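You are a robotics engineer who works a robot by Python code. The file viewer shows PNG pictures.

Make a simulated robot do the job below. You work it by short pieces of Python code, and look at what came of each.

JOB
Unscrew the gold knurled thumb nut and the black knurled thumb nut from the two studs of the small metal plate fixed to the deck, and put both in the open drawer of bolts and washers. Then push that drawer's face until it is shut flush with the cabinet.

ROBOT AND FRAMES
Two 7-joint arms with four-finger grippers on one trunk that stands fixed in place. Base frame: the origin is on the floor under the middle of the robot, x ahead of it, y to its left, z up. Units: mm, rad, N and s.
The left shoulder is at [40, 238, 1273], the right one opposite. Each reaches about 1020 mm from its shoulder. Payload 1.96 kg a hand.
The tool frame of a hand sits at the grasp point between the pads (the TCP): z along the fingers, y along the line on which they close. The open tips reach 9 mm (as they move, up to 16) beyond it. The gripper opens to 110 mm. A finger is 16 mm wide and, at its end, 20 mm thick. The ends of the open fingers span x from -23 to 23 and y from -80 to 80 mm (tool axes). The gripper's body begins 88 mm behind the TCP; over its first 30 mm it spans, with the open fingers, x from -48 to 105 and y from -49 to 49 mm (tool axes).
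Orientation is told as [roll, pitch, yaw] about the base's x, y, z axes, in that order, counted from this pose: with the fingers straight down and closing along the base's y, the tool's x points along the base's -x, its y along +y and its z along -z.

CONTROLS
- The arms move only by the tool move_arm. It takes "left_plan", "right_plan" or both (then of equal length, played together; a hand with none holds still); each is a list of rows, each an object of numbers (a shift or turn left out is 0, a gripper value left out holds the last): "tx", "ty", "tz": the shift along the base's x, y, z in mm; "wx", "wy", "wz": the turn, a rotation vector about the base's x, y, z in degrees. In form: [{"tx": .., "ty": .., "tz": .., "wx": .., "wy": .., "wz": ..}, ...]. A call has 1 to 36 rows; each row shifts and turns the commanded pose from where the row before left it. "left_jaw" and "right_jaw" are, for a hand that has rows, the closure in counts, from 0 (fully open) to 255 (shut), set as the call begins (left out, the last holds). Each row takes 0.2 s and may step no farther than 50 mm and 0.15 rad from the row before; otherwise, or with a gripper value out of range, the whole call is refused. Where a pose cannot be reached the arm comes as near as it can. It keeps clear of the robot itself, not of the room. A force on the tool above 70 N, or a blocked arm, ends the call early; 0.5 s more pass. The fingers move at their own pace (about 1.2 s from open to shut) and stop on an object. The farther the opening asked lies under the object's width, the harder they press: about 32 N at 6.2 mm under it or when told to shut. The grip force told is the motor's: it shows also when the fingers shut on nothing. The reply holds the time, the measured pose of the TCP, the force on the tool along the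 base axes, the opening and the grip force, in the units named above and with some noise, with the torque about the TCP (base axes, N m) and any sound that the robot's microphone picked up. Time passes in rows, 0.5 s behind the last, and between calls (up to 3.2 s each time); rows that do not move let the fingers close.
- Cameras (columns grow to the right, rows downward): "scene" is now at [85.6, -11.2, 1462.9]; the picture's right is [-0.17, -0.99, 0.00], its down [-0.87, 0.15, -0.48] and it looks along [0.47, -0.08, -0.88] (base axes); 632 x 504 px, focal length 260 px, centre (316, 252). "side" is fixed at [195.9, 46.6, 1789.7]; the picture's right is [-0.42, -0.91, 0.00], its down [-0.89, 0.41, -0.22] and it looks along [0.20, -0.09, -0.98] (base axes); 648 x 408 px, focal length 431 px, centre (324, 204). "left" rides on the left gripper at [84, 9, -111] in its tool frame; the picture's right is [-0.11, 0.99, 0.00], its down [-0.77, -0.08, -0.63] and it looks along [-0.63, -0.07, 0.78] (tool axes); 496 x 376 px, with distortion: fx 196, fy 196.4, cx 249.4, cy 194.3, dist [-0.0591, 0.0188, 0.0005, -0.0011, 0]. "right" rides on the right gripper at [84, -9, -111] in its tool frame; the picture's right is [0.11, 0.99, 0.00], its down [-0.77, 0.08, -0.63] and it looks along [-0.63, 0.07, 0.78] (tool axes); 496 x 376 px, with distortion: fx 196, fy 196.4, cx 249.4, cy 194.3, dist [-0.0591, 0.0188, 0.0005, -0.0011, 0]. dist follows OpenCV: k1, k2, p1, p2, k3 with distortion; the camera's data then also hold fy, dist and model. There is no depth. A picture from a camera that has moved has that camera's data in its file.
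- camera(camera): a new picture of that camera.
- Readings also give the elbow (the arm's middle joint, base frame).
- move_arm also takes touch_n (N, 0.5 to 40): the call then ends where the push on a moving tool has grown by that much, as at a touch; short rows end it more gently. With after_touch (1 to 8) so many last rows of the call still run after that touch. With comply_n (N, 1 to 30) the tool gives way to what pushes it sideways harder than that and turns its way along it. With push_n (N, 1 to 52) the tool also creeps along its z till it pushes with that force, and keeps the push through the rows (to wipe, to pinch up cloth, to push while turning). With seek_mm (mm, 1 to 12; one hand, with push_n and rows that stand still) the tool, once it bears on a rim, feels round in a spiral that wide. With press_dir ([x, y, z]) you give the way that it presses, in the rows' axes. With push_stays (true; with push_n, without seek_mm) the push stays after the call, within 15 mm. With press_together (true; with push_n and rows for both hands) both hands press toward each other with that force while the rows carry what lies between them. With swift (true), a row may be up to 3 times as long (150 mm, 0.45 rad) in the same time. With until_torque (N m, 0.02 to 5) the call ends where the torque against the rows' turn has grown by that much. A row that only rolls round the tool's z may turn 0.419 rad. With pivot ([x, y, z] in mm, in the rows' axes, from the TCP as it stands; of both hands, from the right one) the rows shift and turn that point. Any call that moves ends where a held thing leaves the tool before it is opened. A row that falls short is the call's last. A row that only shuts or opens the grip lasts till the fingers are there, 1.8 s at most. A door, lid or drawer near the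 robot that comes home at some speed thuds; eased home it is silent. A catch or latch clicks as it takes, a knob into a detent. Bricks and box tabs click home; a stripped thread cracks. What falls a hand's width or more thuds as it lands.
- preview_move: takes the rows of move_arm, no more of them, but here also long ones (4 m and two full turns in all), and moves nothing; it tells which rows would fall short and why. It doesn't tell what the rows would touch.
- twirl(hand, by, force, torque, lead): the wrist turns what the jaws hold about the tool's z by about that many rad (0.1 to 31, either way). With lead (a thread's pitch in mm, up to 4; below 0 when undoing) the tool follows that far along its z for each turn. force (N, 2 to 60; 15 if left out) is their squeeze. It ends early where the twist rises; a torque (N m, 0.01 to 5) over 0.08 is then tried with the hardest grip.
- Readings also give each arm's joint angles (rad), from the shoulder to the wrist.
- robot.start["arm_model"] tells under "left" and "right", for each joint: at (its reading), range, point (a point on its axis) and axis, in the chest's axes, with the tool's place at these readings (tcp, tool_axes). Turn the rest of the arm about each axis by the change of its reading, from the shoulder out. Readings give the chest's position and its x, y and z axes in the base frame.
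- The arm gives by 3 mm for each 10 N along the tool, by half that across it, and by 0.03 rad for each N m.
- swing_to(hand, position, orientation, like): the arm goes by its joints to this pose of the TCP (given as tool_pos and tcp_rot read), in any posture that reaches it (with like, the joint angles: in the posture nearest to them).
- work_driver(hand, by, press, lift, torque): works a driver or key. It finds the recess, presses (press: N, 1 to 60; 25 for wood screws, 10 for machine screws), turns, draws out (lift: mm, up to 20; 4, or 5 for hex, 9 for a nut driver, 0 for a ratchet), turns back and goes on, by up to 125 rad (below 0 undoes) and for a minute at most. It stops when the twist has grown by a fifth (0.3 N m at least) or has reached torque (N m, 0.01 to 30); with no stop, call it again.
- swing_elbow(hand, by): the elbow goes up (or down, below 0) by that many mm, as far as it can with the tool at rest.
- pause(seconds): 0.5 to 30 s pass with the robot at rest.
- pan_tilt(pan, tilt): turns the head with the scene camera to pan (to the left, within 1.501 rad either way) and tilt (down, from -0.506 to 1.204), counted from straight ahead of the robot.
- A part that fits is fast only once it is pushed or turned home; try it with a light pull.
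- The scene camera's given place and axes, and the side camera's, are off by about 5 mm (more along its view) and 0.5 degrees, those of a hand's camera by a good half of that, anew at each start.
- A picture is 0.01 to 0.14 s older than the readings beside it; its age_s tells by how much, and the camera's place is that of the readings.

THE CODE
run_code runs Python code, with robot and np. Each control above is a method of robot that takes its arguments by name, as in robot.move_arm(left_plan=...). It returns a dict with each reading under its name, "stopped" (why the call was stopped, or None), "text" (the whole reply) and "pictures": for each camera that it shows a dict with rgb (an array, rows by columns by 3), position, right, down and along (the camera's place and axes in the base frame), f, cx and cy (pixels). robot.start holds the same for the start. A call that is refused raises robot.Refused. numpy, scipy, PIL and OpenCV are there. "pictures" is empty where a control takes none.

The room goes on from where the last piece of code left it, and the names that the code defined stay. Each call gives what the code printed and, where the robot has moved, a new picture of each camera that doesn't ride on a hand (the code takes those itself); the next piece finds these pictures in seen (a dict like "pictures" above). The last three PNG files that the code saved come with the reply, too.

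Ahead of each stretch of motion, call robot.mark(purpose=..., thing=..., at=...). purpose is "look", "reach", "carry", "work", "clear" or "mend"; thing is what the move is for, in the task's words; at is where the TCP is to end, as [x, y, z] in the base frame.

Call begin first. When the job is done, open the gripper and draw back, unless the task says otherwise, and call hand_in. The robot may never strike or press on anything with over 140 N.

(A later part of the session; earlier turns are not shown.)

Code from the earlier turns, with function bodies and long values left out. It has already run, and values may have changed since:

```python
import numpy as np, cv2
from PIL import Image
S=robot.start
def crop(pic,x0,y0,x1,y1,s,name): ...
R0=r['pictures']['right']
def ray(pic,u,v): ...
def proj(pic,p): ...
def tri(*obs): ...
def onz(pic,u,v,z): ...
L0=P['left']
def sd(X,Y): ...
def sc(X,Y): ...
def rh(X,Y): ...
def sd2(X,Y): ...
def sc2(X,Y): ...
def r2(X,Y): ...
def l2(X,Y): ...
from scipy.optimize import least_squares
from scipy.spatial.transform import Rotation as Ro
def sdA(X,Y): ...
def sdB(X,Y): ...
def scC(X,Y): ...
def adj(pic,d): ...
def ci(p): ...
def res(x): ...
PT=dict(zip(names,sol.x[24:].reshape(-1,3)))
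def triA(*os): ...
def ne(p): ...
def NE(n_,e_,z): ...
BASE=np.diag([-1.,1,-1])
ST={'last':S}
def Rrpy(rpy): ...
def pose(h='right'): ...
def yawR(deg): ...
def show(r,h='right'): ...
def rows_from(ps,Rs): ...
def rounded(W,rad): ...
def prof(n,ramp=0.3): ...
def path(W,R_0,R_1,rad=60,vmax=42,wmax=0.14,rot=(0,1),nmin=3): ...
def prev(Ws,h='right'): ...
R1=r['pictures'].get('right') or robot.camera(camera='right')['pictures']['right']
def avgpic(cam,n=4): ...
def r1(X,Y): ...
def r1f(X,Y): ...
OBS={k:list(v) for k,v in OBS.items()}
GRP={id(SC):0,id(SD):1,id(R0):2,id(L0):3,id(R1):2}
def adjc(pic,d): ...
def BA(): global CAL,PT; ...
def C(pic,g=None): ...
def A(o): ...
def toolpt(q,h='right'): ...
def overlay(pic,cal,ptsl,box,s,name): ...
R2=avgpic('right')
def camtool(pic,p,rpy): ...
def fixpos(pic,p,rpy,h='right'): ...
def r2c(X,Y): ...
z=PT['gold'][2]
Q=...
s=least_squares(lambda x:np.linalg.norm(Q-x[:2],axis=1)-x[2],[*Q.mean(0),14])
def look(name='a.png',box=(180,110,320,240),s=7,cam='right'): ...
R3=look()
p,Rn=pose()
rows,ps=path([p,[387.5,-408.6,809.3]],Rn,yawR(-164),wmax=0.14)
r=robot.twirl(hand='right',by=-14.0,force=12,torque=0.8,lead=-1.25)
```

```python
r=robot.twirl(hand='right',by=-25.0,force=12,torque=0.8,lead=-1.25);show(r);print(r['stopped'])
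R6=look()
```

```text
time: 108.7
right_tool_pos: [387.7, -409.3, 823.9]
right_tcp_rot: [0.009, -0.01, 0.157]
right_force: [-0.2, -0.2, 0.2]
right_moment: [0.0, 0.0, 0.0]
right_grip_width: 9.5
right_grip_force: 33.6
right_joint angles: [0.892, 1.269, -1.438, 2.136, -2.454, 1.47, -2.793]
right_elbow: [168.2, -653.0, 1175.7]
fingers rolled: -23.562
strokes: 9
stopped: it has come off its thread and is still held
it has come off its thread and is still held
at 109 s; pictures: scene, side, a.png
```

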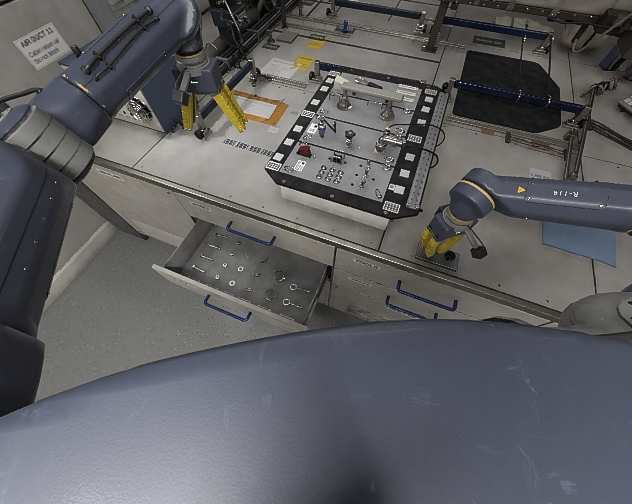

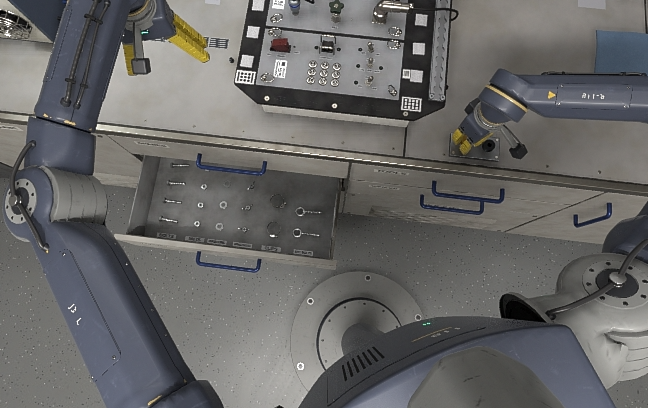

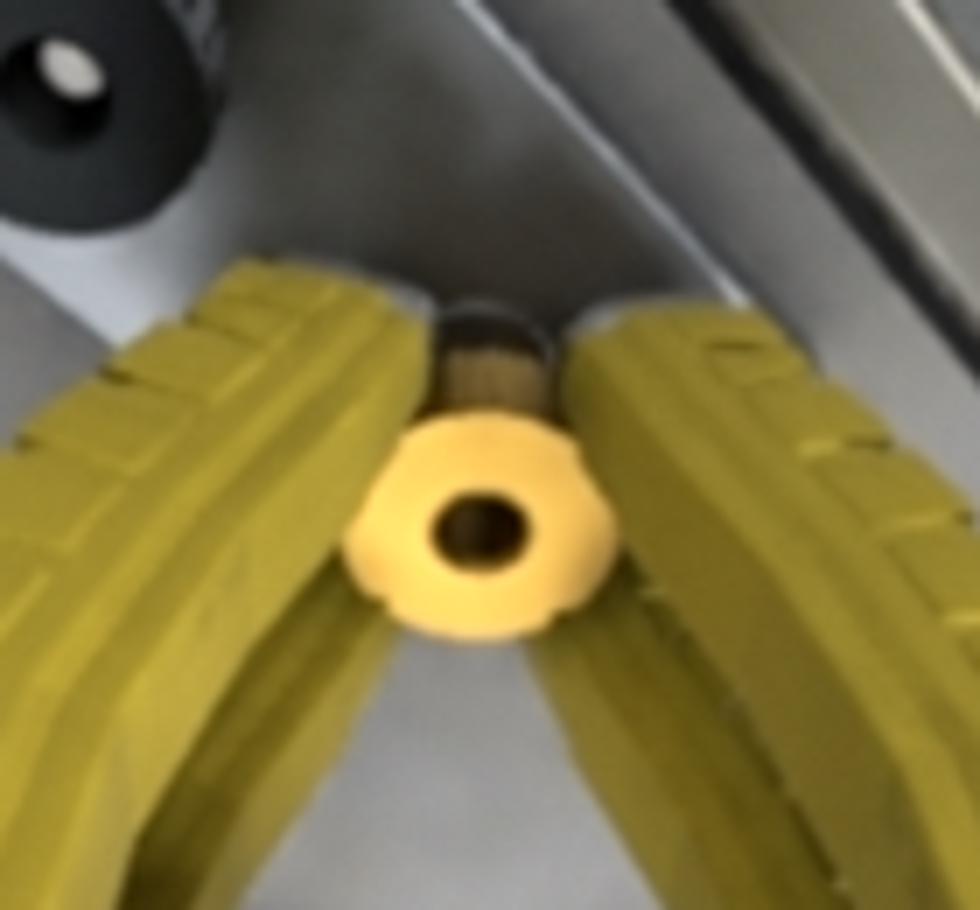

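```python
e=PT['d_6']-PT['d_0'];e[2]=0;e/=np.linalg.norm(e);nrm=np.array([e[1],-e[0],0]);print(np.degrees(np.arctan2(nrm[1],nrm[0])))
for n in PT:
    if ' ' in n or n.startswith(('f_','gold','black','d_0')):print(n,ne(PT[n]))
def rect(pic,cal,z,n0,n1,e0,e1,s,name,marks=[]):
    E,N=np.meshgrid(np.arange(e1,e0,-1/s),np.arange(n1,n0,-1/s))
    Q=N[...,None]*nrm+E[...,None]*e+[0,0,z]-cal['position']
    c=np.stack([Q@cal['right'],Q@cal['down'],Q@cal['along']],-1);x,y=c[...,0]/c[...,2],c[...,1]/c[...,2]
    if 'dist' in pic:
        k1,k2,p1,p2,_=pic['dist'];rr=x*x+y*y;f=1+k1*rr+k2*rr*rr
        u=pic['cx']+pic['f']*(x*f+2*p1*x*y+p2*(rr+2*x*x));v=pic['cy']+pic['fy']*(y*f+p1*(rr+2*y*y)+2*p2*x*y)
    else:u=pic['cx']+pic['f']*x-.5;v=pic['cy']+pic['f']*y-.5
    im=cv2.remap(np.clip(np.asarray(pic['rgb'],float)*1.4,0,255).astype(np.uint8),u.astype(np.float32),v.astype(np.float32),cv2.INTER_CUBIC)
    for a in range(int(np.ceil(e0/50))*50,e1,50):
        cv2.putText(im,str(a),(int((e1-a)*s)-14,14),0,.45,(255,255,0))
        for b in range(int(np.ceil(n0/50))*50,n1,50):
            cv2.drawMarker(im,(int((e1-a)*s),int((n1-b)*s)),(255,255,0),0,6);cv2.putText(im,str(b),(2,int((n1-b)*s)+4),0,.45,(255,255,0))
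    Image.fromarray(im).save(name)
SDm=avgpic('side',6);SCm=avgpic('scene',6)
rect(SDm,C(SDm,1),464,200,620,90,800,1.8,'a.png')
rect(SCm,C(SCm,0),464,200,620,90,800,1.8,'b.png')
```

```text
-31.83847068747237
gold [ 544.8 -142.1  812.8]
black [ 544.7 -197.5  812.6]
d_0 [ 519.5 -100.6  781.7]
f_eye1 [398.  258.3 467.6]
f_eye2 [330.9 257.7 467. ]
f_washer [391.1 500.  465.3]
f_washer2 [321.2 500.2 466. ]
f_washer3 [458.9 499.  467.8]
f_nut [439.8 570.  469.2]
face top left [241.5 755.8 587.1]
face top right [246.5 127.9 582.2]
handle L root [231.6 532.9 518.4]
handle R root [229.7 352.1 521.9]
handle L corner [198.6 523.7 524.1]
handle R corner [200.1 354.2 530.4]
up handle L root [480.7 530.3 677.7]
up handle R root [481.1 352.  676.1]
up handle L corner [447.8 526.5 674.8]
up handle R corner [448.3 353.9 677.7]
upper face lower right [484.9 126.7 599.9]
upper face lower left [484.9 756.7 592.9]
side wall L front [258.6 740.  551.5]
side wall L back [488.1 724.6 579.8]
side wall R front [251.6 145.1 597.8]
side wall R back [482.2 146.9 595.7]
c 2 [597.4 -72.  876.2]
at 109 s; pictures: a.png, b.png
```

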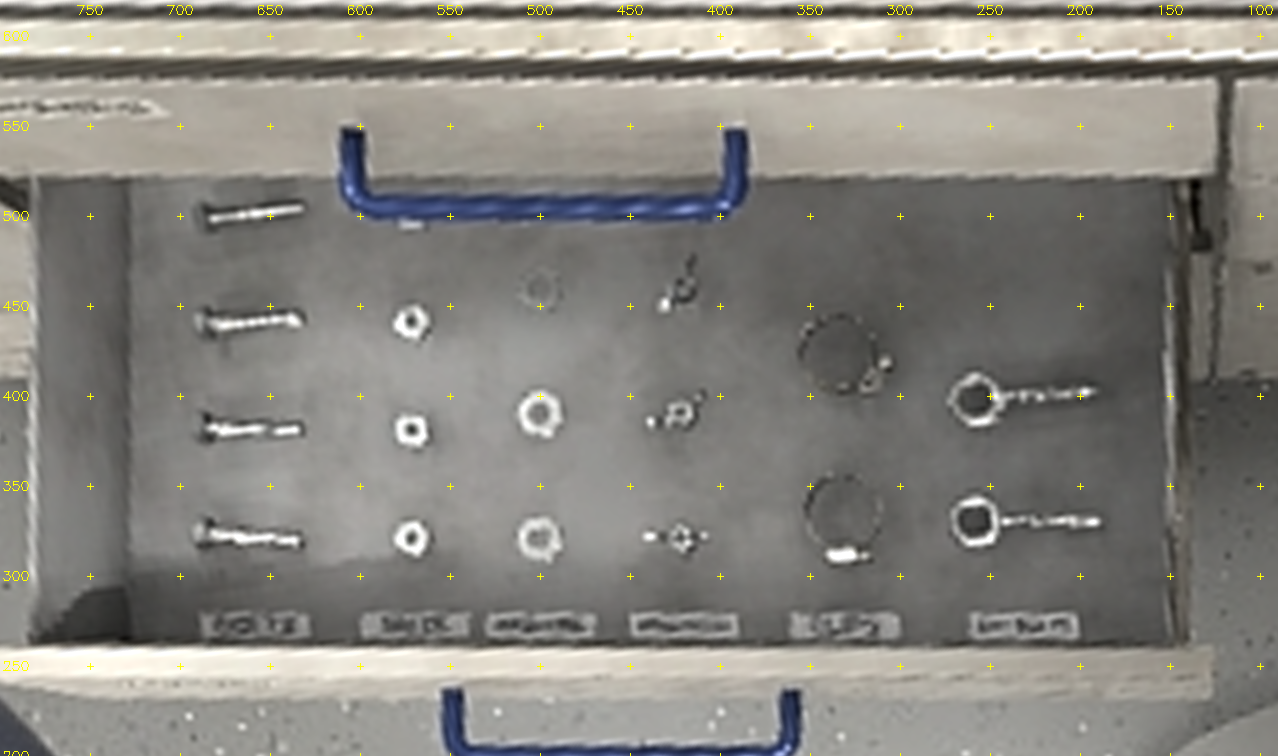

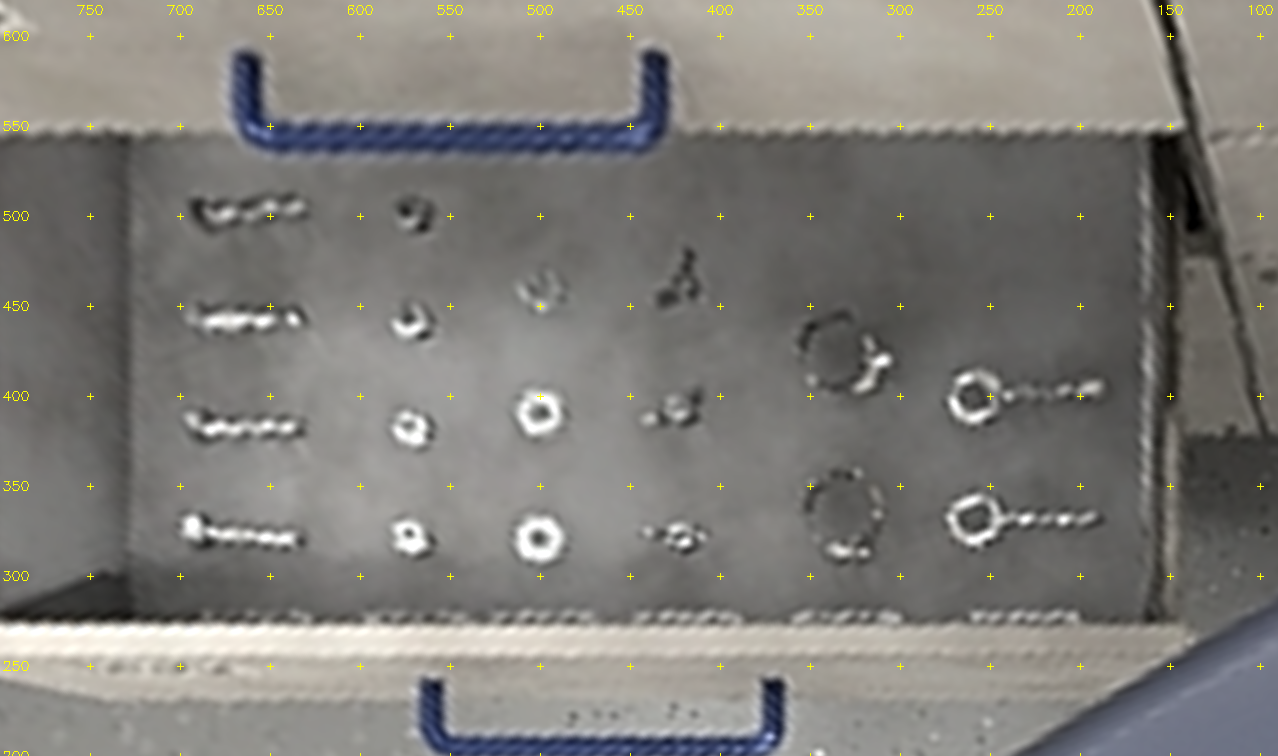

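```python
def lean(yaw,ln,le):return Ro.from_rotvec(np.radians(-ln*e+le*nrm))*yawR(yaw)
def path2(W,R_0,R_1,rad=60,vmax=42,wmax=0.14,rot=(0,1),nmin=3):
    Cc=rounded(W,rad);s=np.r_[0,np.cumsum(np.linalg.norm(np.diff(Cc,axis=0),axis=1))]
    rv=(R_1*R_0.inv()).as_rotvec();pr=prof(200,0.2)
    for n in range(nmin,37):
        u=prof(n);ps=np.array([np.interp(u*s[-1],s,Cc[:,k]) for k in range(3)]).T
        ur=np.interp(np.clip((u-rot[0])/(rot[1]-rot[0]),0,1),np.linspace(0,1,201),pr)
        if np.diff(u).max()*s[-1]<=vmax and np.diff(ur).max()*np.linalg.norm(rv)<=wmax:break
    Rs=[Ro.from_rotvec(rv*k)*R_0 for k in ur]
    return rows_from(ps,Rs),ps,Rs
def boxpts(x,y,z,st=8):
    g=[np.linspace(a,b,max(2,int((b-a)/st)+1)) for a,b in(x,y,z)];return np.array(np.meshgrid(*g)).reshape(3,-1).T
def handpts(w=10,h='right'):
    o=[boxpts((-48,48),(-52,52),(-150,-88)),boxpts((70,107),(-25,7) if h=='right' else(-7,25),(-140,-100)),boxpts((40,95),(-17,0) if h=='right' else (0,17),(-165,-135))]
    for z in np.linspace(-88,15,14):
        yy=np.interp(z,[-88,15],[49,w/2+20]);o.append(boxpts((-23,23),(-yy,yy),(z,z+.01)))
    for z in np.linspace(-290,-150,15):
        rr=45 if z>-180 else 62;o.append(np.array([[rr*np.cos(t),rr*np.sin(t),z] for t in np.arange(0,6.28,.2)]))
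    return np.vstack(o)
BOX={'cabinet':((480,2000),(-2000,2000),(593,783)),'cabR':((482,2000),(-2000,140),(0,783)),'board':((555,1100),(-75,430),(780,915)),'uph':((440,482),(345,538),(668,685)),
'front':((235,268),(125,760),(440,590)),'wallR':((250,800),(138,154),(450,585)),'hR':((438,482),(-260,-60),(500,730)),'plate':((515,575),(-230,-110),(780,795)),'blacknut':((530,560),(-212,-183),(780,813))}
def clear(ps,Rs,w=10,h='right',B=None):
    H=handpts(w,h);out={}
    for i,(p,Rr) in enumerate(zip(ps,Rs)):
        Q=p+H@(Rr.as_matrix()@BASE).T;Q=np.c_[Q@nrm,Q@e,Q[:,2]]
        for k,b in (B or BOX).items():
            b=np.array(b);d=np.linalg.norm(np.maximum(0,np.maximum(b[:,0]-Q,Q-b[:,1])),axis=1).min()
            if k not in out or d<out[k][0]:out[k]=(round(float(d),1),i)
    return out
p,Rn=pose()
Rg=lean(-121.8,22,6);Tg=NE(450,272,490);ax=Rg.apply([0,0,-1])
rowsC,ps,Rs=path2([p,p+[0,0,45],NE(440,-20,860),NE(385,190,760),Tg-ax*170,Tg-ax*28],Rn,Rg,rad=[30,90,90,70],rot=(0.06,0.8))
print(len(rowsC),clear(ps[1:],Rs[1:]),clear([Tg],[Rg],30))
print(robot.preview_move(right_plan=rowsC+rows_from([Tg-ax*28,Tg-[0,0,8]],[Rg,Rg]))['text'])
```

```text
34 {'cabinet': (24.1, 33), 'cabR': (27.4, 0), 'board': (5.2, 0), 'uph': (43.1, 33), 'front': (78.2, 33), 'wallR': (57.7, 32), 'hR': (86.1, 0), 'plate': (15.4, 0), 'blacknut': (6.1, 0)} {'cabinet': (14.9, 0), 'cabR': (75.8, 0), 'board': (144.4, 0), 'uph': (44.3, 0), 'front': (71.5, 0), 'wallR': (57.8, 0), 'hR': (255.3, 0), 'plate': (331.6, 0), 'blacknut': (404.1, 0)}
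right hand would fall short: row 16, 17, 18, 19, 20, 21, 22, 23, 24, 25 (row 16: joint 5 at its end (1 is at the shoulder); short by 22.0 mm and 0.122 rad; another posture of the arm reaches the last pose)
at 109 s; pictures: scene, side
```

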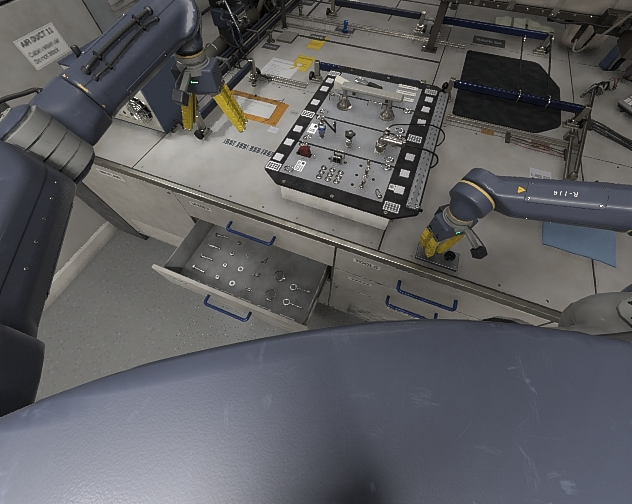

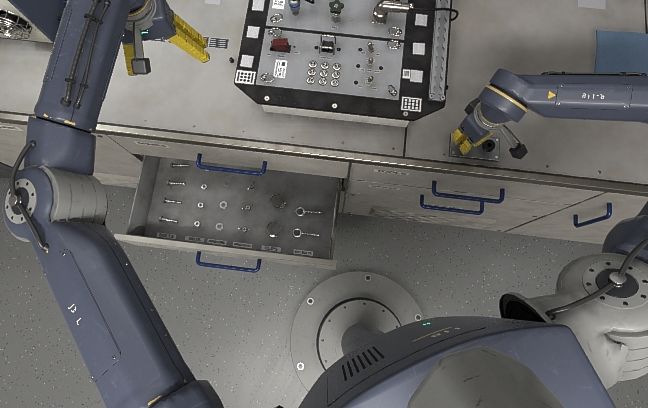

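```python
AM=S['arm_model']
def fk(q,h='right'):
    m=AM[h];T=np.eye(4);pts_=[]
    for i in range(7):
        pt=np.array(m['point'][i]);a=np.array(m['axis'][i]);a=a/np.linalg.norm(a)
        pts_.append((T@np.r_[pt,1])[:3])
        Rm=Ro.from_rotvec(a*(q[i]-m['at'][i])).as_matrix();Ti=np.eye(4);Ti[:3,:3]=Rm;Ti[:3,3]=pt-Rm@pt;T=T@Ti
    c=np.array([0,0,1273.])
    return (T@np.r_[m['tcp'],1])[:3]+c,Ro.from_matrix(T[:3,:3]@np.array(m['tool_axes']).T@BASE),np.array(pts_)+c
def ik(p,Rr,q0,h='right',lim=True):
    rg=np.array(AM[h]['range'])
    def f(q):
        a,b,_=fk(q,h);return np.r_[(a-p),300*(b*Rr.inv()).as_rotvec(),3*(q-q0)]
    s=least_squares(f,np.clip(q0,rg[:,0]+.03,rg[:,1]-.03),bounds=(rg[:,0]+.02,rg[:,1]-.02) if lim else(-9,9),max_nfev=40)
    return s.x,np.linalg.norm(s.fun[:6])
def sm(u,a,b):return np.interp(np.clip((u-a)/(b-a),0,1),np.linspace(0,1,201),prof(200,0.25))
def split(Rr):
    z=Rr.apply([0,0,-1]);c=np.cross([0,0,-1],z);s=np.linalg.norm(c);t=c/max(s,1e-9)*np.arctan2(s,-z[2])
    return t,np.degrees((Ro.from_rotvec(-t)*Rr).as_rotvec()[2])
def path3(W,R_0,yaw1,ln,le,rad=60,vmax=42,wmax=0.14,ry=(0,1),rl=(0,1),nmin=3,yaw0=None):
    Cc=rounded(W,rad);s=np.r_[0,np.cumsum(np.linalg.norm(np.diff(Cc,axis=0),axis=1))]
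    t0,y0=split(R_0);t1=np.radians(-ln*e+le*nrm)
    if yaw0 is not None:y0+=360*round((yaw0-y0)/360)
    for n in range(nmin,37):
        u=prof(n);ps=np.array([np.interp(u*s[-1],s,Cc[:,k]) for k in range(3)]).T
        Rs=[Ro.from_rotvec(t0+(t1-t0)*b)*yawR(y0+(yaw1-y0)*a) for a,b in zip(sm(u,*ry),sm(u,*rl))]
        w=max((Rs[i+1]*Rs[i].inv()).magnitude() for i in range(n))
        if np.diff(u).max()*s[-1]<=vmax and w<=wmax:break
    else: print('limits',np.diff(u).max()*s[-1],w)
    return rows_from(ps,Rs),ps,Rs
rowsC,ps,Rs=path3([p,p+[0,0,45],NE(440,-20,860),NE(385,190,760),Tg-ax*170,Tg-ax*28],Rn,-121.8,22,6,rad=[30,90,90,70],ry=(0.06,0.8),rl=(.55,.92))
print(len(rowsC),clear(ps[1:],Rs[1:]))
print(robot.preview_move(right_plan=rowsC)['text'])
q=np.array(ST['last']['right_joint angles'])
for i in range(0,len(ps),2):
    q,er=ik(ps[i],Rs[i],q,lim=False);print(i,ne(ps[i]),q.round(2),round(er,1),fk(q)[2][3].round())
```

```text
36 {'cabinet': (24.1, 35), 'cabR': (27.2, 0), 'board': (5.2, 0), 'uph': (43.1, 35), 'front': (78.2, 35), 'wallR': (57.7, 34), 'hR': (85.9, 0), 'plate': (15.2, 0), 'blacknut': (6.1, 0)}
every row is in reach
0 [ 545.3 -143.2  823.9] [ 0.89  1.27 -1.44  2.13 -2.45  1.47 -2.79] 0.0 [ 169. -651. 1174.]
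2 [ 545.3 -143.2  831. ] [ 0.9   1.28 -1.43  2.15 -2.45  1.48 -2.8 ] 0.0 [ 168. -652. 1177.]
4 [ 544.1 -141.8  851.6] [ 0.93  1.29 -1.42  2.18 -2.43  1.52 -2.81] 0.0 [ 166. -655. 1186.]
6 [ 527.4 -122.3  867.3] [ 0.96  1.26 -1.42  2.24 -2.46  1.6  -2.75] 0.0 [ 179. -650. 1182.]
8 [500.3 -90.5 865.1] [ 0.95  1.18 -1.41  2.29 -2.54  1.68 -2.56] 0.0 [ 204. -635. 1162.]
10 [471.  -53.5 860.9] [ 0.92  1.07 -1.39  2.33 -2.63  1.78 -2.27] 0.0 [ 235. -611. 1131.]
12 [446.3 -12.3 850.7] [ 0.88  0.94 -1.37  2.32 -2.73  1.9  -1.96] 0.0 [ 265. -576. 1094.]
14 [428.   30.6 835. ] [ 0.83  0.81 -1.34  2.28 -2.82  2.   -1.7 ] 0.0 [ 288. -535. 1056.]
16 [415.4  73.9 815.3] [ 0.78  0.68 -1.31  2.2  -2.92  2.07 -1.47] 0.0 [ 303. -492. 1021.]
18 [404.1 117.2 794.6] [ 0.74  0.56 -1.27  2.1  -3.01  2.13 -1.26] 0.0 [ 310. -447.  989.]
20 [394.2 158.7 770.2] [ 0.68  0.45 -1.24  1.98 -3.11  2.16 -1.06] 0.0 [ 308. -401.  959.]
22 [387.6 195.8 738.7] [ 0.61  0.34 -1.22  1.87 -3.27  2.16 -0.84] 0.0 [ 296. -357.  930.]
24 [385.8 224.7 699.1] [ 0.53  0.25 -1.19  1.75 -3.43  2.08 -0.65] 0.0 [ 271. -319.  903.]
26 [390.8 245.  654.6] [ 0.46  0.18 -1.16  1.61 -3.54  1.93 -0.51] 0.0 [ 247. -289.  884.]
28 [402.3 257.4 610.3] [ 0.42  0.13 -1.15  1.45 -3.59  1.74 -0.43] 0.0 [ 231. -267.  874.]
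30 [416.9 263.  571.6] [ 0.4   0.09 -1.13  1.29 -3.6   1.57 -0.37] 0.0 [ 224. -249.  869.]
32 [429.1 266.3 541.5] [ 0.39  0.05 -1.1   1.15 -3.57  1.43 -0.34] 0.0 [ 224. -233.  869.]
34 [436.9 268.4 522.4] [ 0.4   0.03 -1.08  1.05 -3.55  1.34 -0.32] 0.0 [ 226. -220.  871.]
36 [439.5 269.1 515.8] [ 0.4   0.01 -1.07  1.01 -3.54  1.3  -0.31] 0.0 [ 227. -216.  871.]
at 109 s; pictures: scene, side
```

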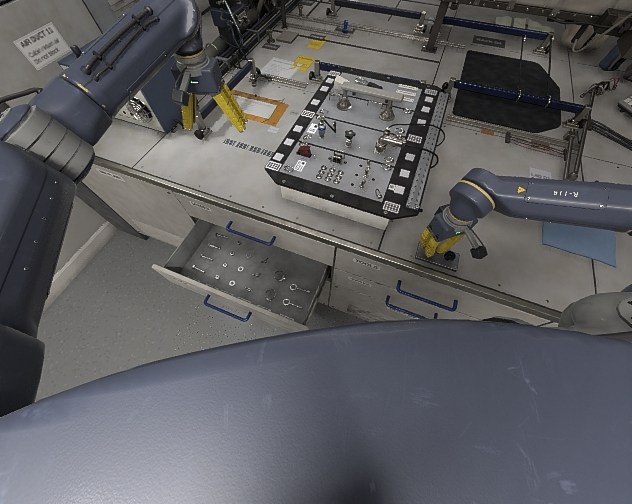

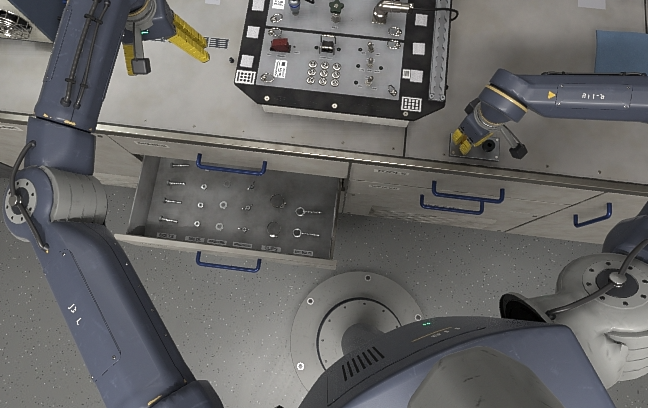

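```python
def armclear(q,h='right',B=None):
    J=fk(q,h)[2];Q=np.vstack([np.linspace(J[a],J[b],20) for a,b in((1,3),(3,4),(4,5))]);Q=np.c_[Q@nrm,Q@e,Q[:,2]]
    return {k:round(float(np.linalg.norm(np.maximum(0,np.maximum(np.array(BOX[k])[:,0]-Q,Q-np.array(BOX[k])[:,1])),axis=1).min())) for k in B or('cabinet','board')}
q=np.array(ST['last']['right_joint angles'])
PS=list(ps)+[Tg,Tg];RS=Rs+[Rg,Rg]
for i in range(0,len(PS),2):
    q,er=ik(PS[i],RS[i],q);print(i,ne(PS[i]),q.round(2),round(er,1),ne(fk(q)[2][3]),armclear(q))
for j5 in(-2.7,-2.5,-2.3,-2.0):
    def f(x):
        a,b,_=fk(x);return np.r_[a-Tg,300*(b*Rg.inv()).as_rotvec(),100*(x[4]-j5)]
    q=least_squares(f,q).x;print(q.round(2),ne(fk(q)[2][3]),armclear(q))
```

```text
0 [ 545.3 -143.2  823.9] [ 0.89  1.27 -1.44  2.13 -2.45  1.47 -2.79] 0.0 [ 487.3 -463.8 1174.1] {'cabinet': 269, 'board': 155}
2 [ 545.3 -143.2  831. ] [ 0.9   1.28 -1.43  2.15 -2.45  1.48 -2.8 ] 0.0 [ 487.  -465.2 1177.3] {'cabinet': 276, 'board': 161}
4 [ 544.1 -141.8  851.6] [ 0.93  1.29 -1.42  2.18 -2.43  1.52 -2.81] 0.0 [ 486.7 -468.3 1185.7] {'cabinet': 296, 'board': 179}
6 [ 527.4 -122.3  867.3] [ 0.96  1.26 -1.42  2.24 -2.46  1.6  -2.75] 0.0 [ 494.8 -457.7 1182.3] {'cabinet': 312, 'board': 189}
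8 [500.3 -90.5 865.1] [ 0.95  1.18 -1.41  2.29 -2.54  1.68 -2.56] 0.0 [ 508.7 -431.7 1161.5] {'cabinet': 310, 'board': 187}
10 [471.  -53.5 860.9] [ 0.92  1.07 -1.39  2.33 -2.63  1.78 -2.27] 0.0 [ 521.8 -395.2 1131.4] {'cabinet': 306, 'board': 193}
12 [446.3 -12.3 850.7] [ 0.88  0.94 -1.37  2.32 -2.73  1.9  -1.96] 0.0 [ 529.2 -349.9 1094.2] {'cabinet': 295, 'board': 184}
14 [428.   30.6 835. ] [ 0.83  0.81 -1.34  2.28 -2.82  2.   -1.7 ] 0.0 [ 527.5 -302.7 1056.5] {'cabinet': 263, 'board': 160}
16 [415.4  73.9 815.3] [ 0.86  0.69 -1.41  2.2  -2.84  1.98 -1.37] 0.0 [ 531.4 -254.  1041.8] {'cabinet': 246, 'board': 135}
18 [404.1 117.2 794.6] [ 0.88  0.59 -1.47  2.1  -2.84  1.94 -1.06] 0.0 [ 530.5 -206.7 1030.5] {'cabinet': 232, 'board': 113}
20 [394.2 158.7 770.2] [ 0.89  0.48 -1.51  1.98 -2.84  1.89 -0.75] 0.0 [ 523.1 -163.3 1019. ] {'cabinet': 215, 'board': 102}
22 [387.6 195.8 738.7] [ 0.96  0.38 -1.67  1.87 -2.84  1.76 -0.34] 0.0 [ 522.8 -114.6 1026.8] {'cabinet': 203, 'board': 102}
24 [385.8 224.7 699.1] [ 1.02  0.28 -1.85  1.75 -2.84  1.61  0.08] 0.1 [ 517.7  -64.9 1038.2] {'cabinet': 184, 'board': 105}
26 [390.8 245.  654.6] [ 1.06  0.17 -2.03  1.61 -2.84  1.46  0.37] 0.0 [ 503.3  -19.9 1043.2] {'cabinet': 162, 'board': 108}
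28 [402.3 257.4 610.3] [ 1.06  0.07 -2.19  1.45 -2.84  1.33  0.53] 0.0 [ 481.4   16.  1039.6] {'cabinet': 142, 'board': 114}
30 [416.9 263.  571.6] [ 1.01  0.02 -2.25  1.29 -2.84  1.23  0.57] 0.0 [ 459.8   26.5 1020.7] {'cabinet': 121, 'board': 118}
32 [429.1 266.3 541.5] [ 0.95 -0.   -2.23  1.15 -2.82  1.14  0.53] 0.0 [ 442.3   25.1 1000.2] {'cabinet': 105, 'board': 122}
34 [436.9 268.4 522.4] [ 0.91 -0.02 -2.22  1.05 -2.8   1.08  0.51] 0.0 [428.6  25.3 986.9] {'cabinet': 97, 'board': 129}
36 [439.5 269.1 515.8] [ 0.9  -0.02 -2.22  1.01 -2.79  1.06  0.49] 0.0 [423.4  25.7 982.3] {'cabinet': 95, 'board': 132}
38 [450. 272. 490.] [ 0.84 -0.06 -2.19  0.84 -2.74  0.96  0.44] 0.0 [398.6  28.8 963.7] {'cabinet': 91, 'board': 145}
[ 0.85 -0.07 -2.25  0.84 -2.7   0.94  0.48] [399.3  34.7 968.4] {'cabinet': 91, 'board': 145}
[ 0.93 -0.15 -2.53  0.84 -2.5   0.82  0.66] [396.6  66.4 991.2] {'cabinet': 95, 'board': 147}
[ 0.98 -0.25 -2.8   0.84 -2.3   0.69  0.83] [ 382.7   97.7 1009.7] {'cabinet': 102, 'board': 159}
[ 1.   -0.41 -3.21  0.84 -2.    0.47  1.06] [ 345.4  137.1 1026. ] {'cabinet': 115, 'board': 190}
at 109 s; pictures: none, as the robot has not moved
```

```python
robot.mark(purpose='carry',thing='gold knurled thumb nut into the open drawer',at=Tg.round().tolist())
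r=robot.move_arm(right_plan=rowsC);show(r);print(r['stopped'],ne(pose()[0]))
R7=look('a.png',(0,0,496,376),2);GRP[id(R7)]=2;fixpos(R7,r['right_tool_pos'],r['right_tcp_rot'])
overlay(R7,C(R7),[(PT[k],(255,0,0)) for k in PT if k.startswith('f_')],(110,0,390,240),4,'b.png')
```

```text
time: 116.3
right_tool_pos: [515.3, -2.4, 516.4]
right_tcp_rot: [0.383, 0.107, -2.101]
right_force: [0.2, 0.2, -0.6]
right_moment: [-0.02, 0.0, -0.03]
right_grip_width: 9.2
right_grip_force: 33.4
right_joint angles: [0.895, -0.019, -2.204, 1.019, -2.796, 1.059, 0.49]
right_elbow: [374.1, -202.8, 981.9]
right joints allow a turn about the tool's z of: [2.618, -3.665]
None [439.  269.8 516.4]
at 116 s; pictures: scene, side, a.png, b.png
```

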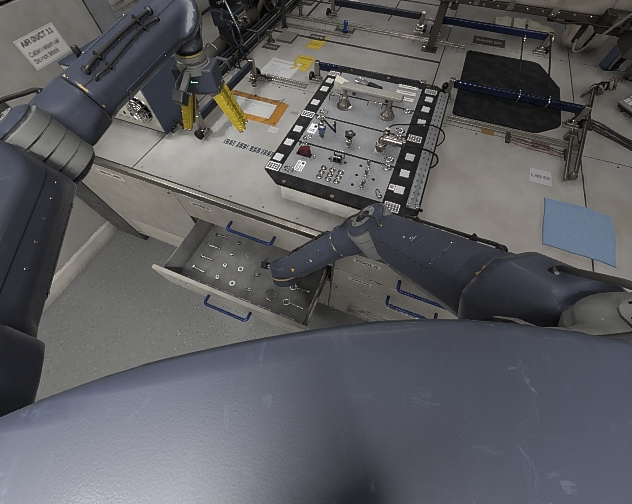

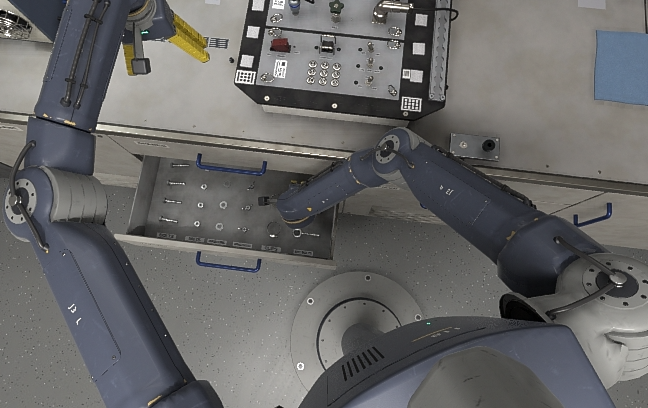

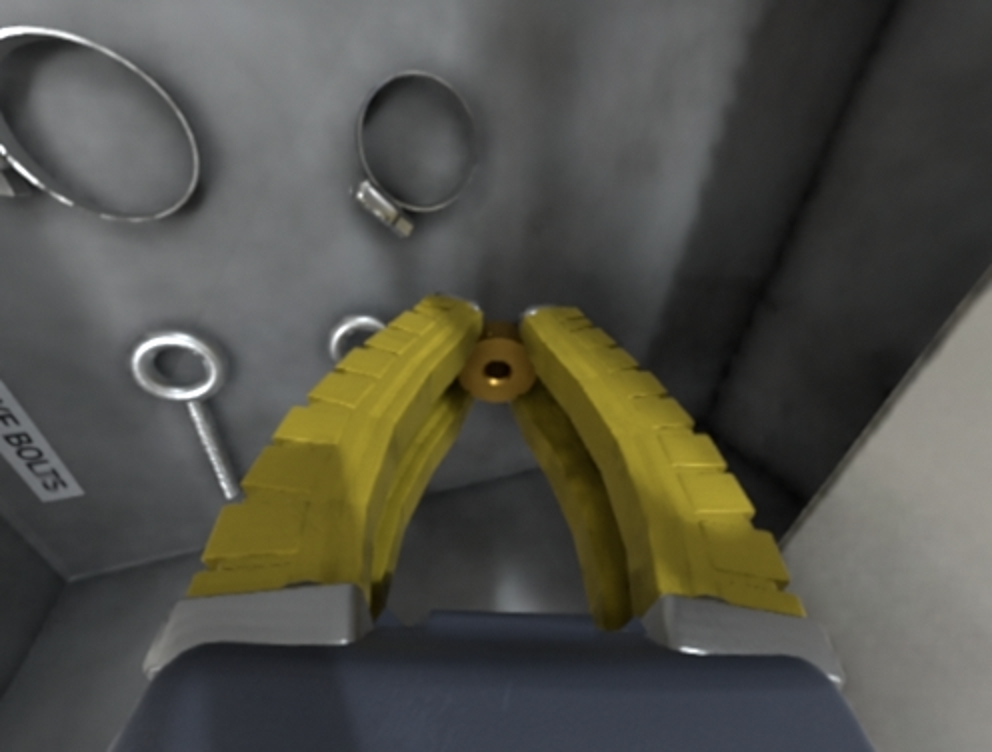

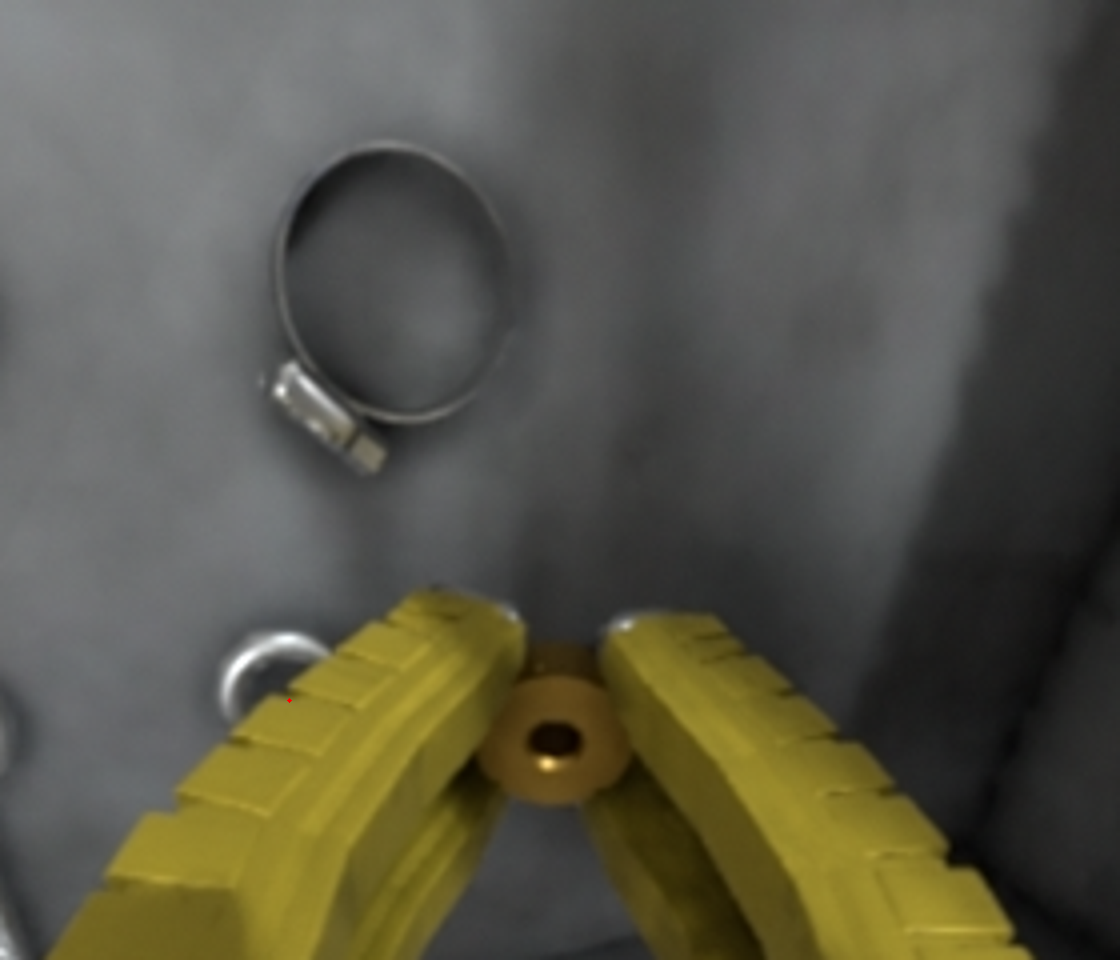

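```python
def r7(X,Y):return (R7,X/2-.5,Y/2-.5)
pp,rr=triA(*OBS['f_eye2'],r7(177,367));print(ne(pp),rr)
for k in((68,581),(430,492),(540,470),(712,425),(890,8)):print(k,ne(onz(*A(r7(*k)),463)))
for k in((800,520),(990,268)):print(k,[ne(onz(*A(r7(*k)),z)) for z in(585,590,595)])
p,Rn=pose()
rows,ps=path([p,NE(450,272,489)],Rn,Rg,vmax=5)
r=robot.move_arm(right_plan=rows,touch_n=2.5);show(r);print(r['stopped'],ne(pose()[0]))
R8=look('a.png',(110,60,390,280),4)
```

```text
[330.8 258.4 465.8] [0.5, 0.9, 0.6, 1.2]
(68, 581) [254.7 154.3 463. ]
(430, 492) [426.5 156.  463. ]
(540, 470) [503.1 151.  463. ]
(712, 425) [671.  151.2 463. ]
(890, 8) [655.2 411.7 463. ]
(800, 520) [array([545.2, 225.1, 585. ]), array([525.2, 239.6, 590. ]), array([505.2, 254.2, 595. ])]
(990, 268) [array([541.5, 325.1, 585. ]), array([522., 327., 590.]), array([502.5, 328.9, 595. ])]
time: 118.3
right_tool_pos: [524.8, -6.2, 489.0]
right_tcp_rot: [0.386, 0.099, -2.105]
right_force: [-0.1, 0.5, -0.7]
right_moment: [0.01, -0.04, -0.01]
right_grip_width: 9.2
right_grip_force: 33.7
right_joint angles: [0.829, -0.059, -2.182, 0.833, -2.742, 0.962, 0.424]
right_elbow: [349.9, -183.5, 961.3]
right joints allow a turn about the tool's z of: [2.618, -3.665]
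None [449.1 271.6 489. ]
at 118 s; pictures: scene, side, a.png
```

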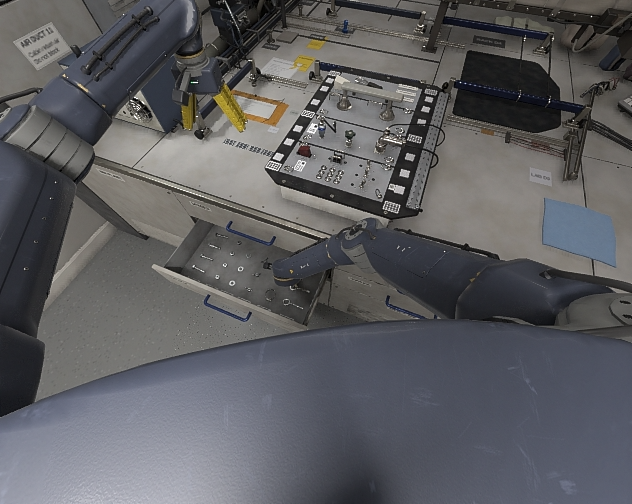

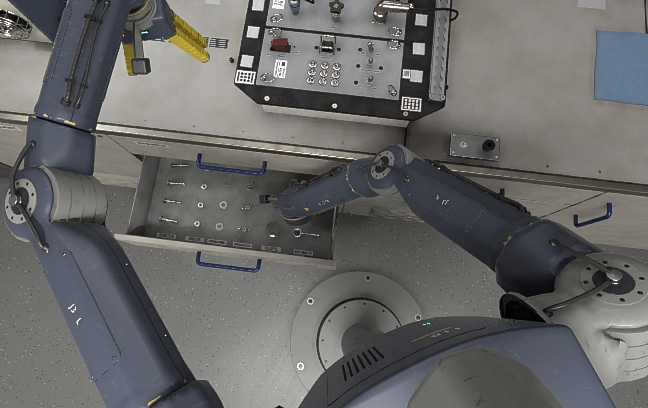

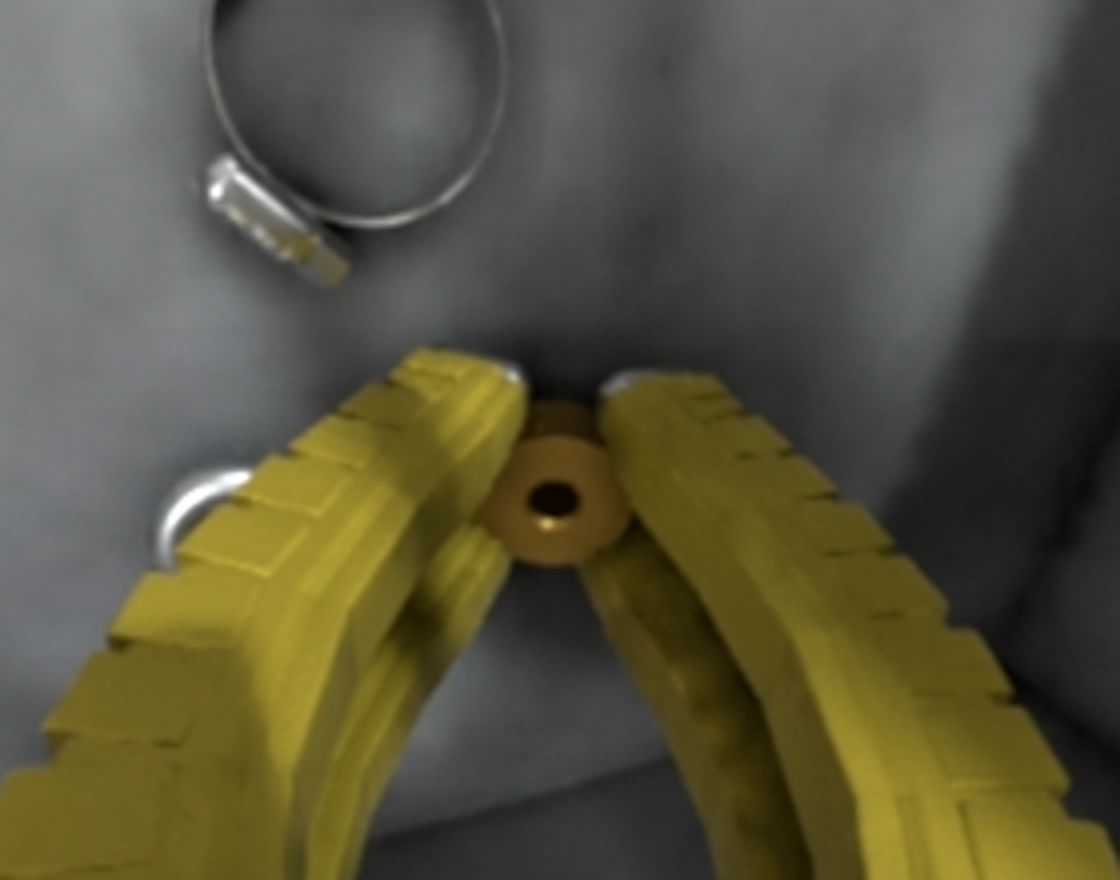

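```python
robot.mark(purpose='clear',thing='gold knurled thumb nut',at=(Tg-ax*170).round().tolist())
r=robot.move_arm(right_plan=[{}],right_jaw=184);show(r)
R9=look('a.png',(110,60,390,280),4)
```

```text
time: 119.1
right_tool_pos: [526.3, -5.9, 488.6]
right_tcp_rot: [0.388, 0.099, -2.108]
right_force: [0.3, -0.5, -0.2]
right_mean force: [0.08, 0.04, -0.4]
right_moment: [0.0, 0.01, 0.0]
right_grip_width: 32.1
right_grip_force: 4.2
right_joint angles: [0.827, -0.061, -2.182, 0.827, -2.74, 0.962, 0.424]
right_elbow: [352.5, -182.5, 960.5]
right joints allow a turn about the tool's z of: [2.618, -3.665]
at 119 s; pictures: scene, side, a.png
```

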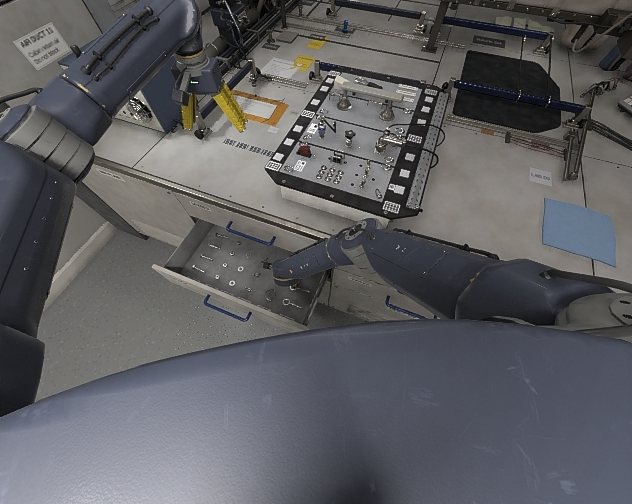

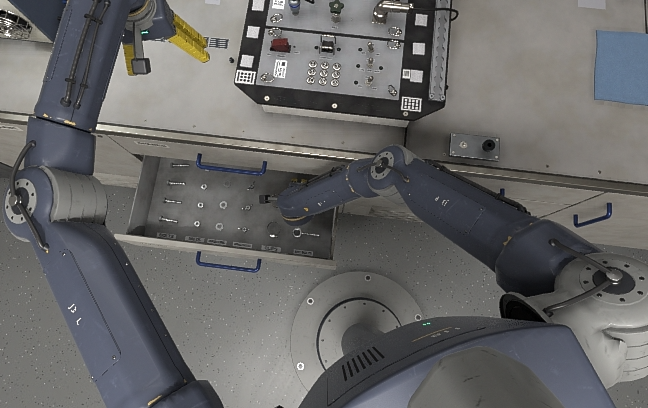

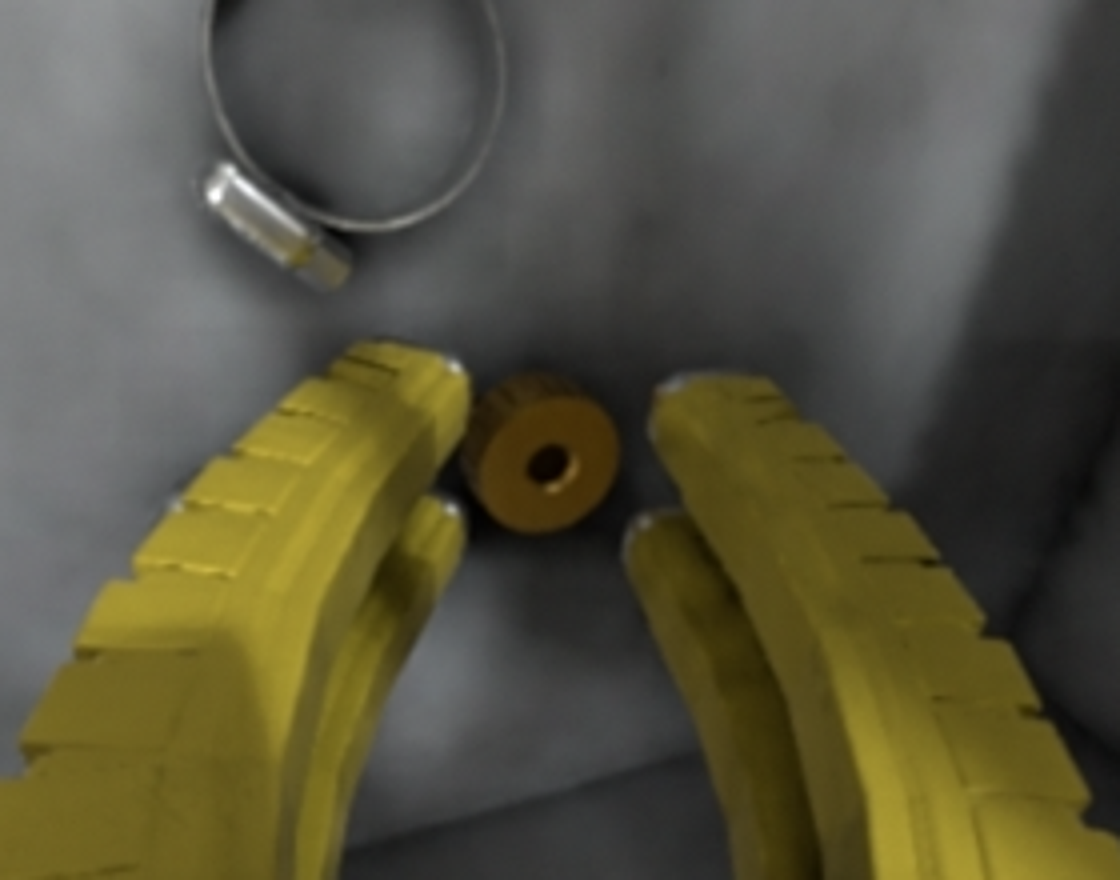

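```python
for pic,pp,rpy in((R3,[387.3,-408.0,811.5],[0,-.001,-1.954]),(R6,[387.7,-409.3,823.9],[0.009,-0.01,0.157]),(R9,r['right_tool_pos'],r['right_tcp_rot'])):
    GRP[id(pic)]=2;fixpos(pic,pp,rpy)
def k7(pic,X,Y):return (pic,180+X/7-.5,110+Y/7-.5)
print(triA(k7(R3,357,867),k7(R6,52,92)),triA(k7(R3,357,867),k7(R6,52,92),*OBS['black']))
print('gold lies at',ne(onz(C(R9),110+552/4-.5,60+466/4-.5,474)))
Bk=np.array([358.2,-455.8,810.0])
p,Rn=pose()
rowsB,ps,Rs=path3([p,Tg-ax*170,NE(385,190,760),NE(440,-20,860),Bk+[0,0,70],Bk+[0,0,32]],Rn,-150,0,0,rad=[70,90,90,40],ry=(0.3,0.92),rl=(.1,.46),vmax=46)
print(len(rowsB),clear(ps[1:],Rs[1:],32))
print(robot.preview_move(right_plan=rowsB)['text'])
```

```text
(array([ 357.4, -456.7,  810. ]), [0.9, 0.9]) (array([ 358.3, -456.3,  810.6]), [1.5, 1.0, 0.4, 0.9, 0.4])
gold lies at [455.9 272.  474. ]
22 {'cabinet': (16.2, 0), 'cabR': (31.9, 11), 'board': (29.3, 15), 'uph': (42.3, 1), 'front': (71.7, 0), 'wallR': (58.5, 2), 'hR': (99.1, 21), 'plate': (32.0, 21), 'blacknut': (14.0, 21)}
every row is in reach
at 119 s; pictures: scene, side
```

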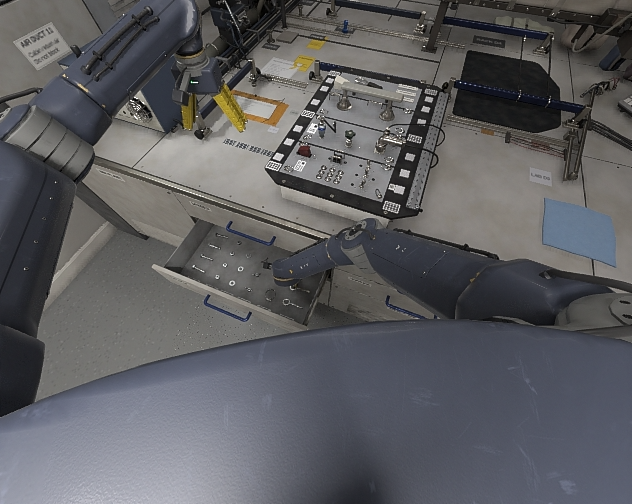

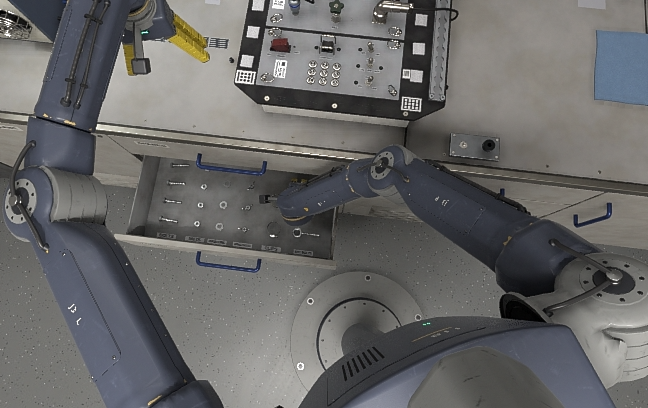

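```python
Bk=np.array([358.0,-456.3,810.5])
rowsB,ps,Rs=path3([p,Tg-ax*170,NE(385,190,765),NE(440,-20,868),Bk+[0,0,70],Bk+[0,0,28]],Rn,-162,0,0,rad=[70,90,90,40],ry=(0.4,0.95),rl=(.1,.46),vmax=40)
print(len(rowsB),clear(ps[1:],Rs[1:],32))
t=robot.preview_move(right_plan=rowsB)['text'];print(t)
assert t.startswith('every')
robot.mark(purpose='reach',thing='black knurled thumb nut',at=Bk.tolist())
r=robot.move_arm(right_plan=rowsB);show(r);print(r['stopped'])
R10=avgpic('right',3);GRP[id(R10)]=2;fixpos(R10,r['right_tool_pos'],r['right_tcp_rot'])
overlay(R10,C(R10),[(Bk+[14*np.cos(t),14*np.sin(t),1],(0,255,0)) for t in np.arange(0,6.28,.4)]+[(Bk+[0,0,1],(0,255,0))],(180,90,320,220),8,'a.png')
```

```text
25 {'cabinet': (16.0, 0), 'cabR': (36.4, 12), 'board': (32.1, 17), 'uph': (42.5, 2), 'front': (71.4, 0), 'wallR': (58.6, 2), 'hR': (95.7, 24), 'plate': (28.5, 24), 'blacknut': (10.5, 24)}
every row is in reach
time: 124.6
right_tool_pos: [357.9, -456.7, 837.1]
right_tcp_rot: [0.004, -0.003, -2.823]
right_force: [0.1, 0.6, 0.0]
right_moment: [0.01, -0.01, 0.0]
right_grip_width: 32.1
right_grip_force: 4.0
right_joint angles: [1.517, 1.37, -2.168, 2.159, -2.323, 1.241, 0.243]
right_elbow: [154.4, -668.4, 1247.9]
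right joints allow a turn about the tool's z of: [2.793, -3.316]
None
at 125 s; pictures: scene, side, a.png
```

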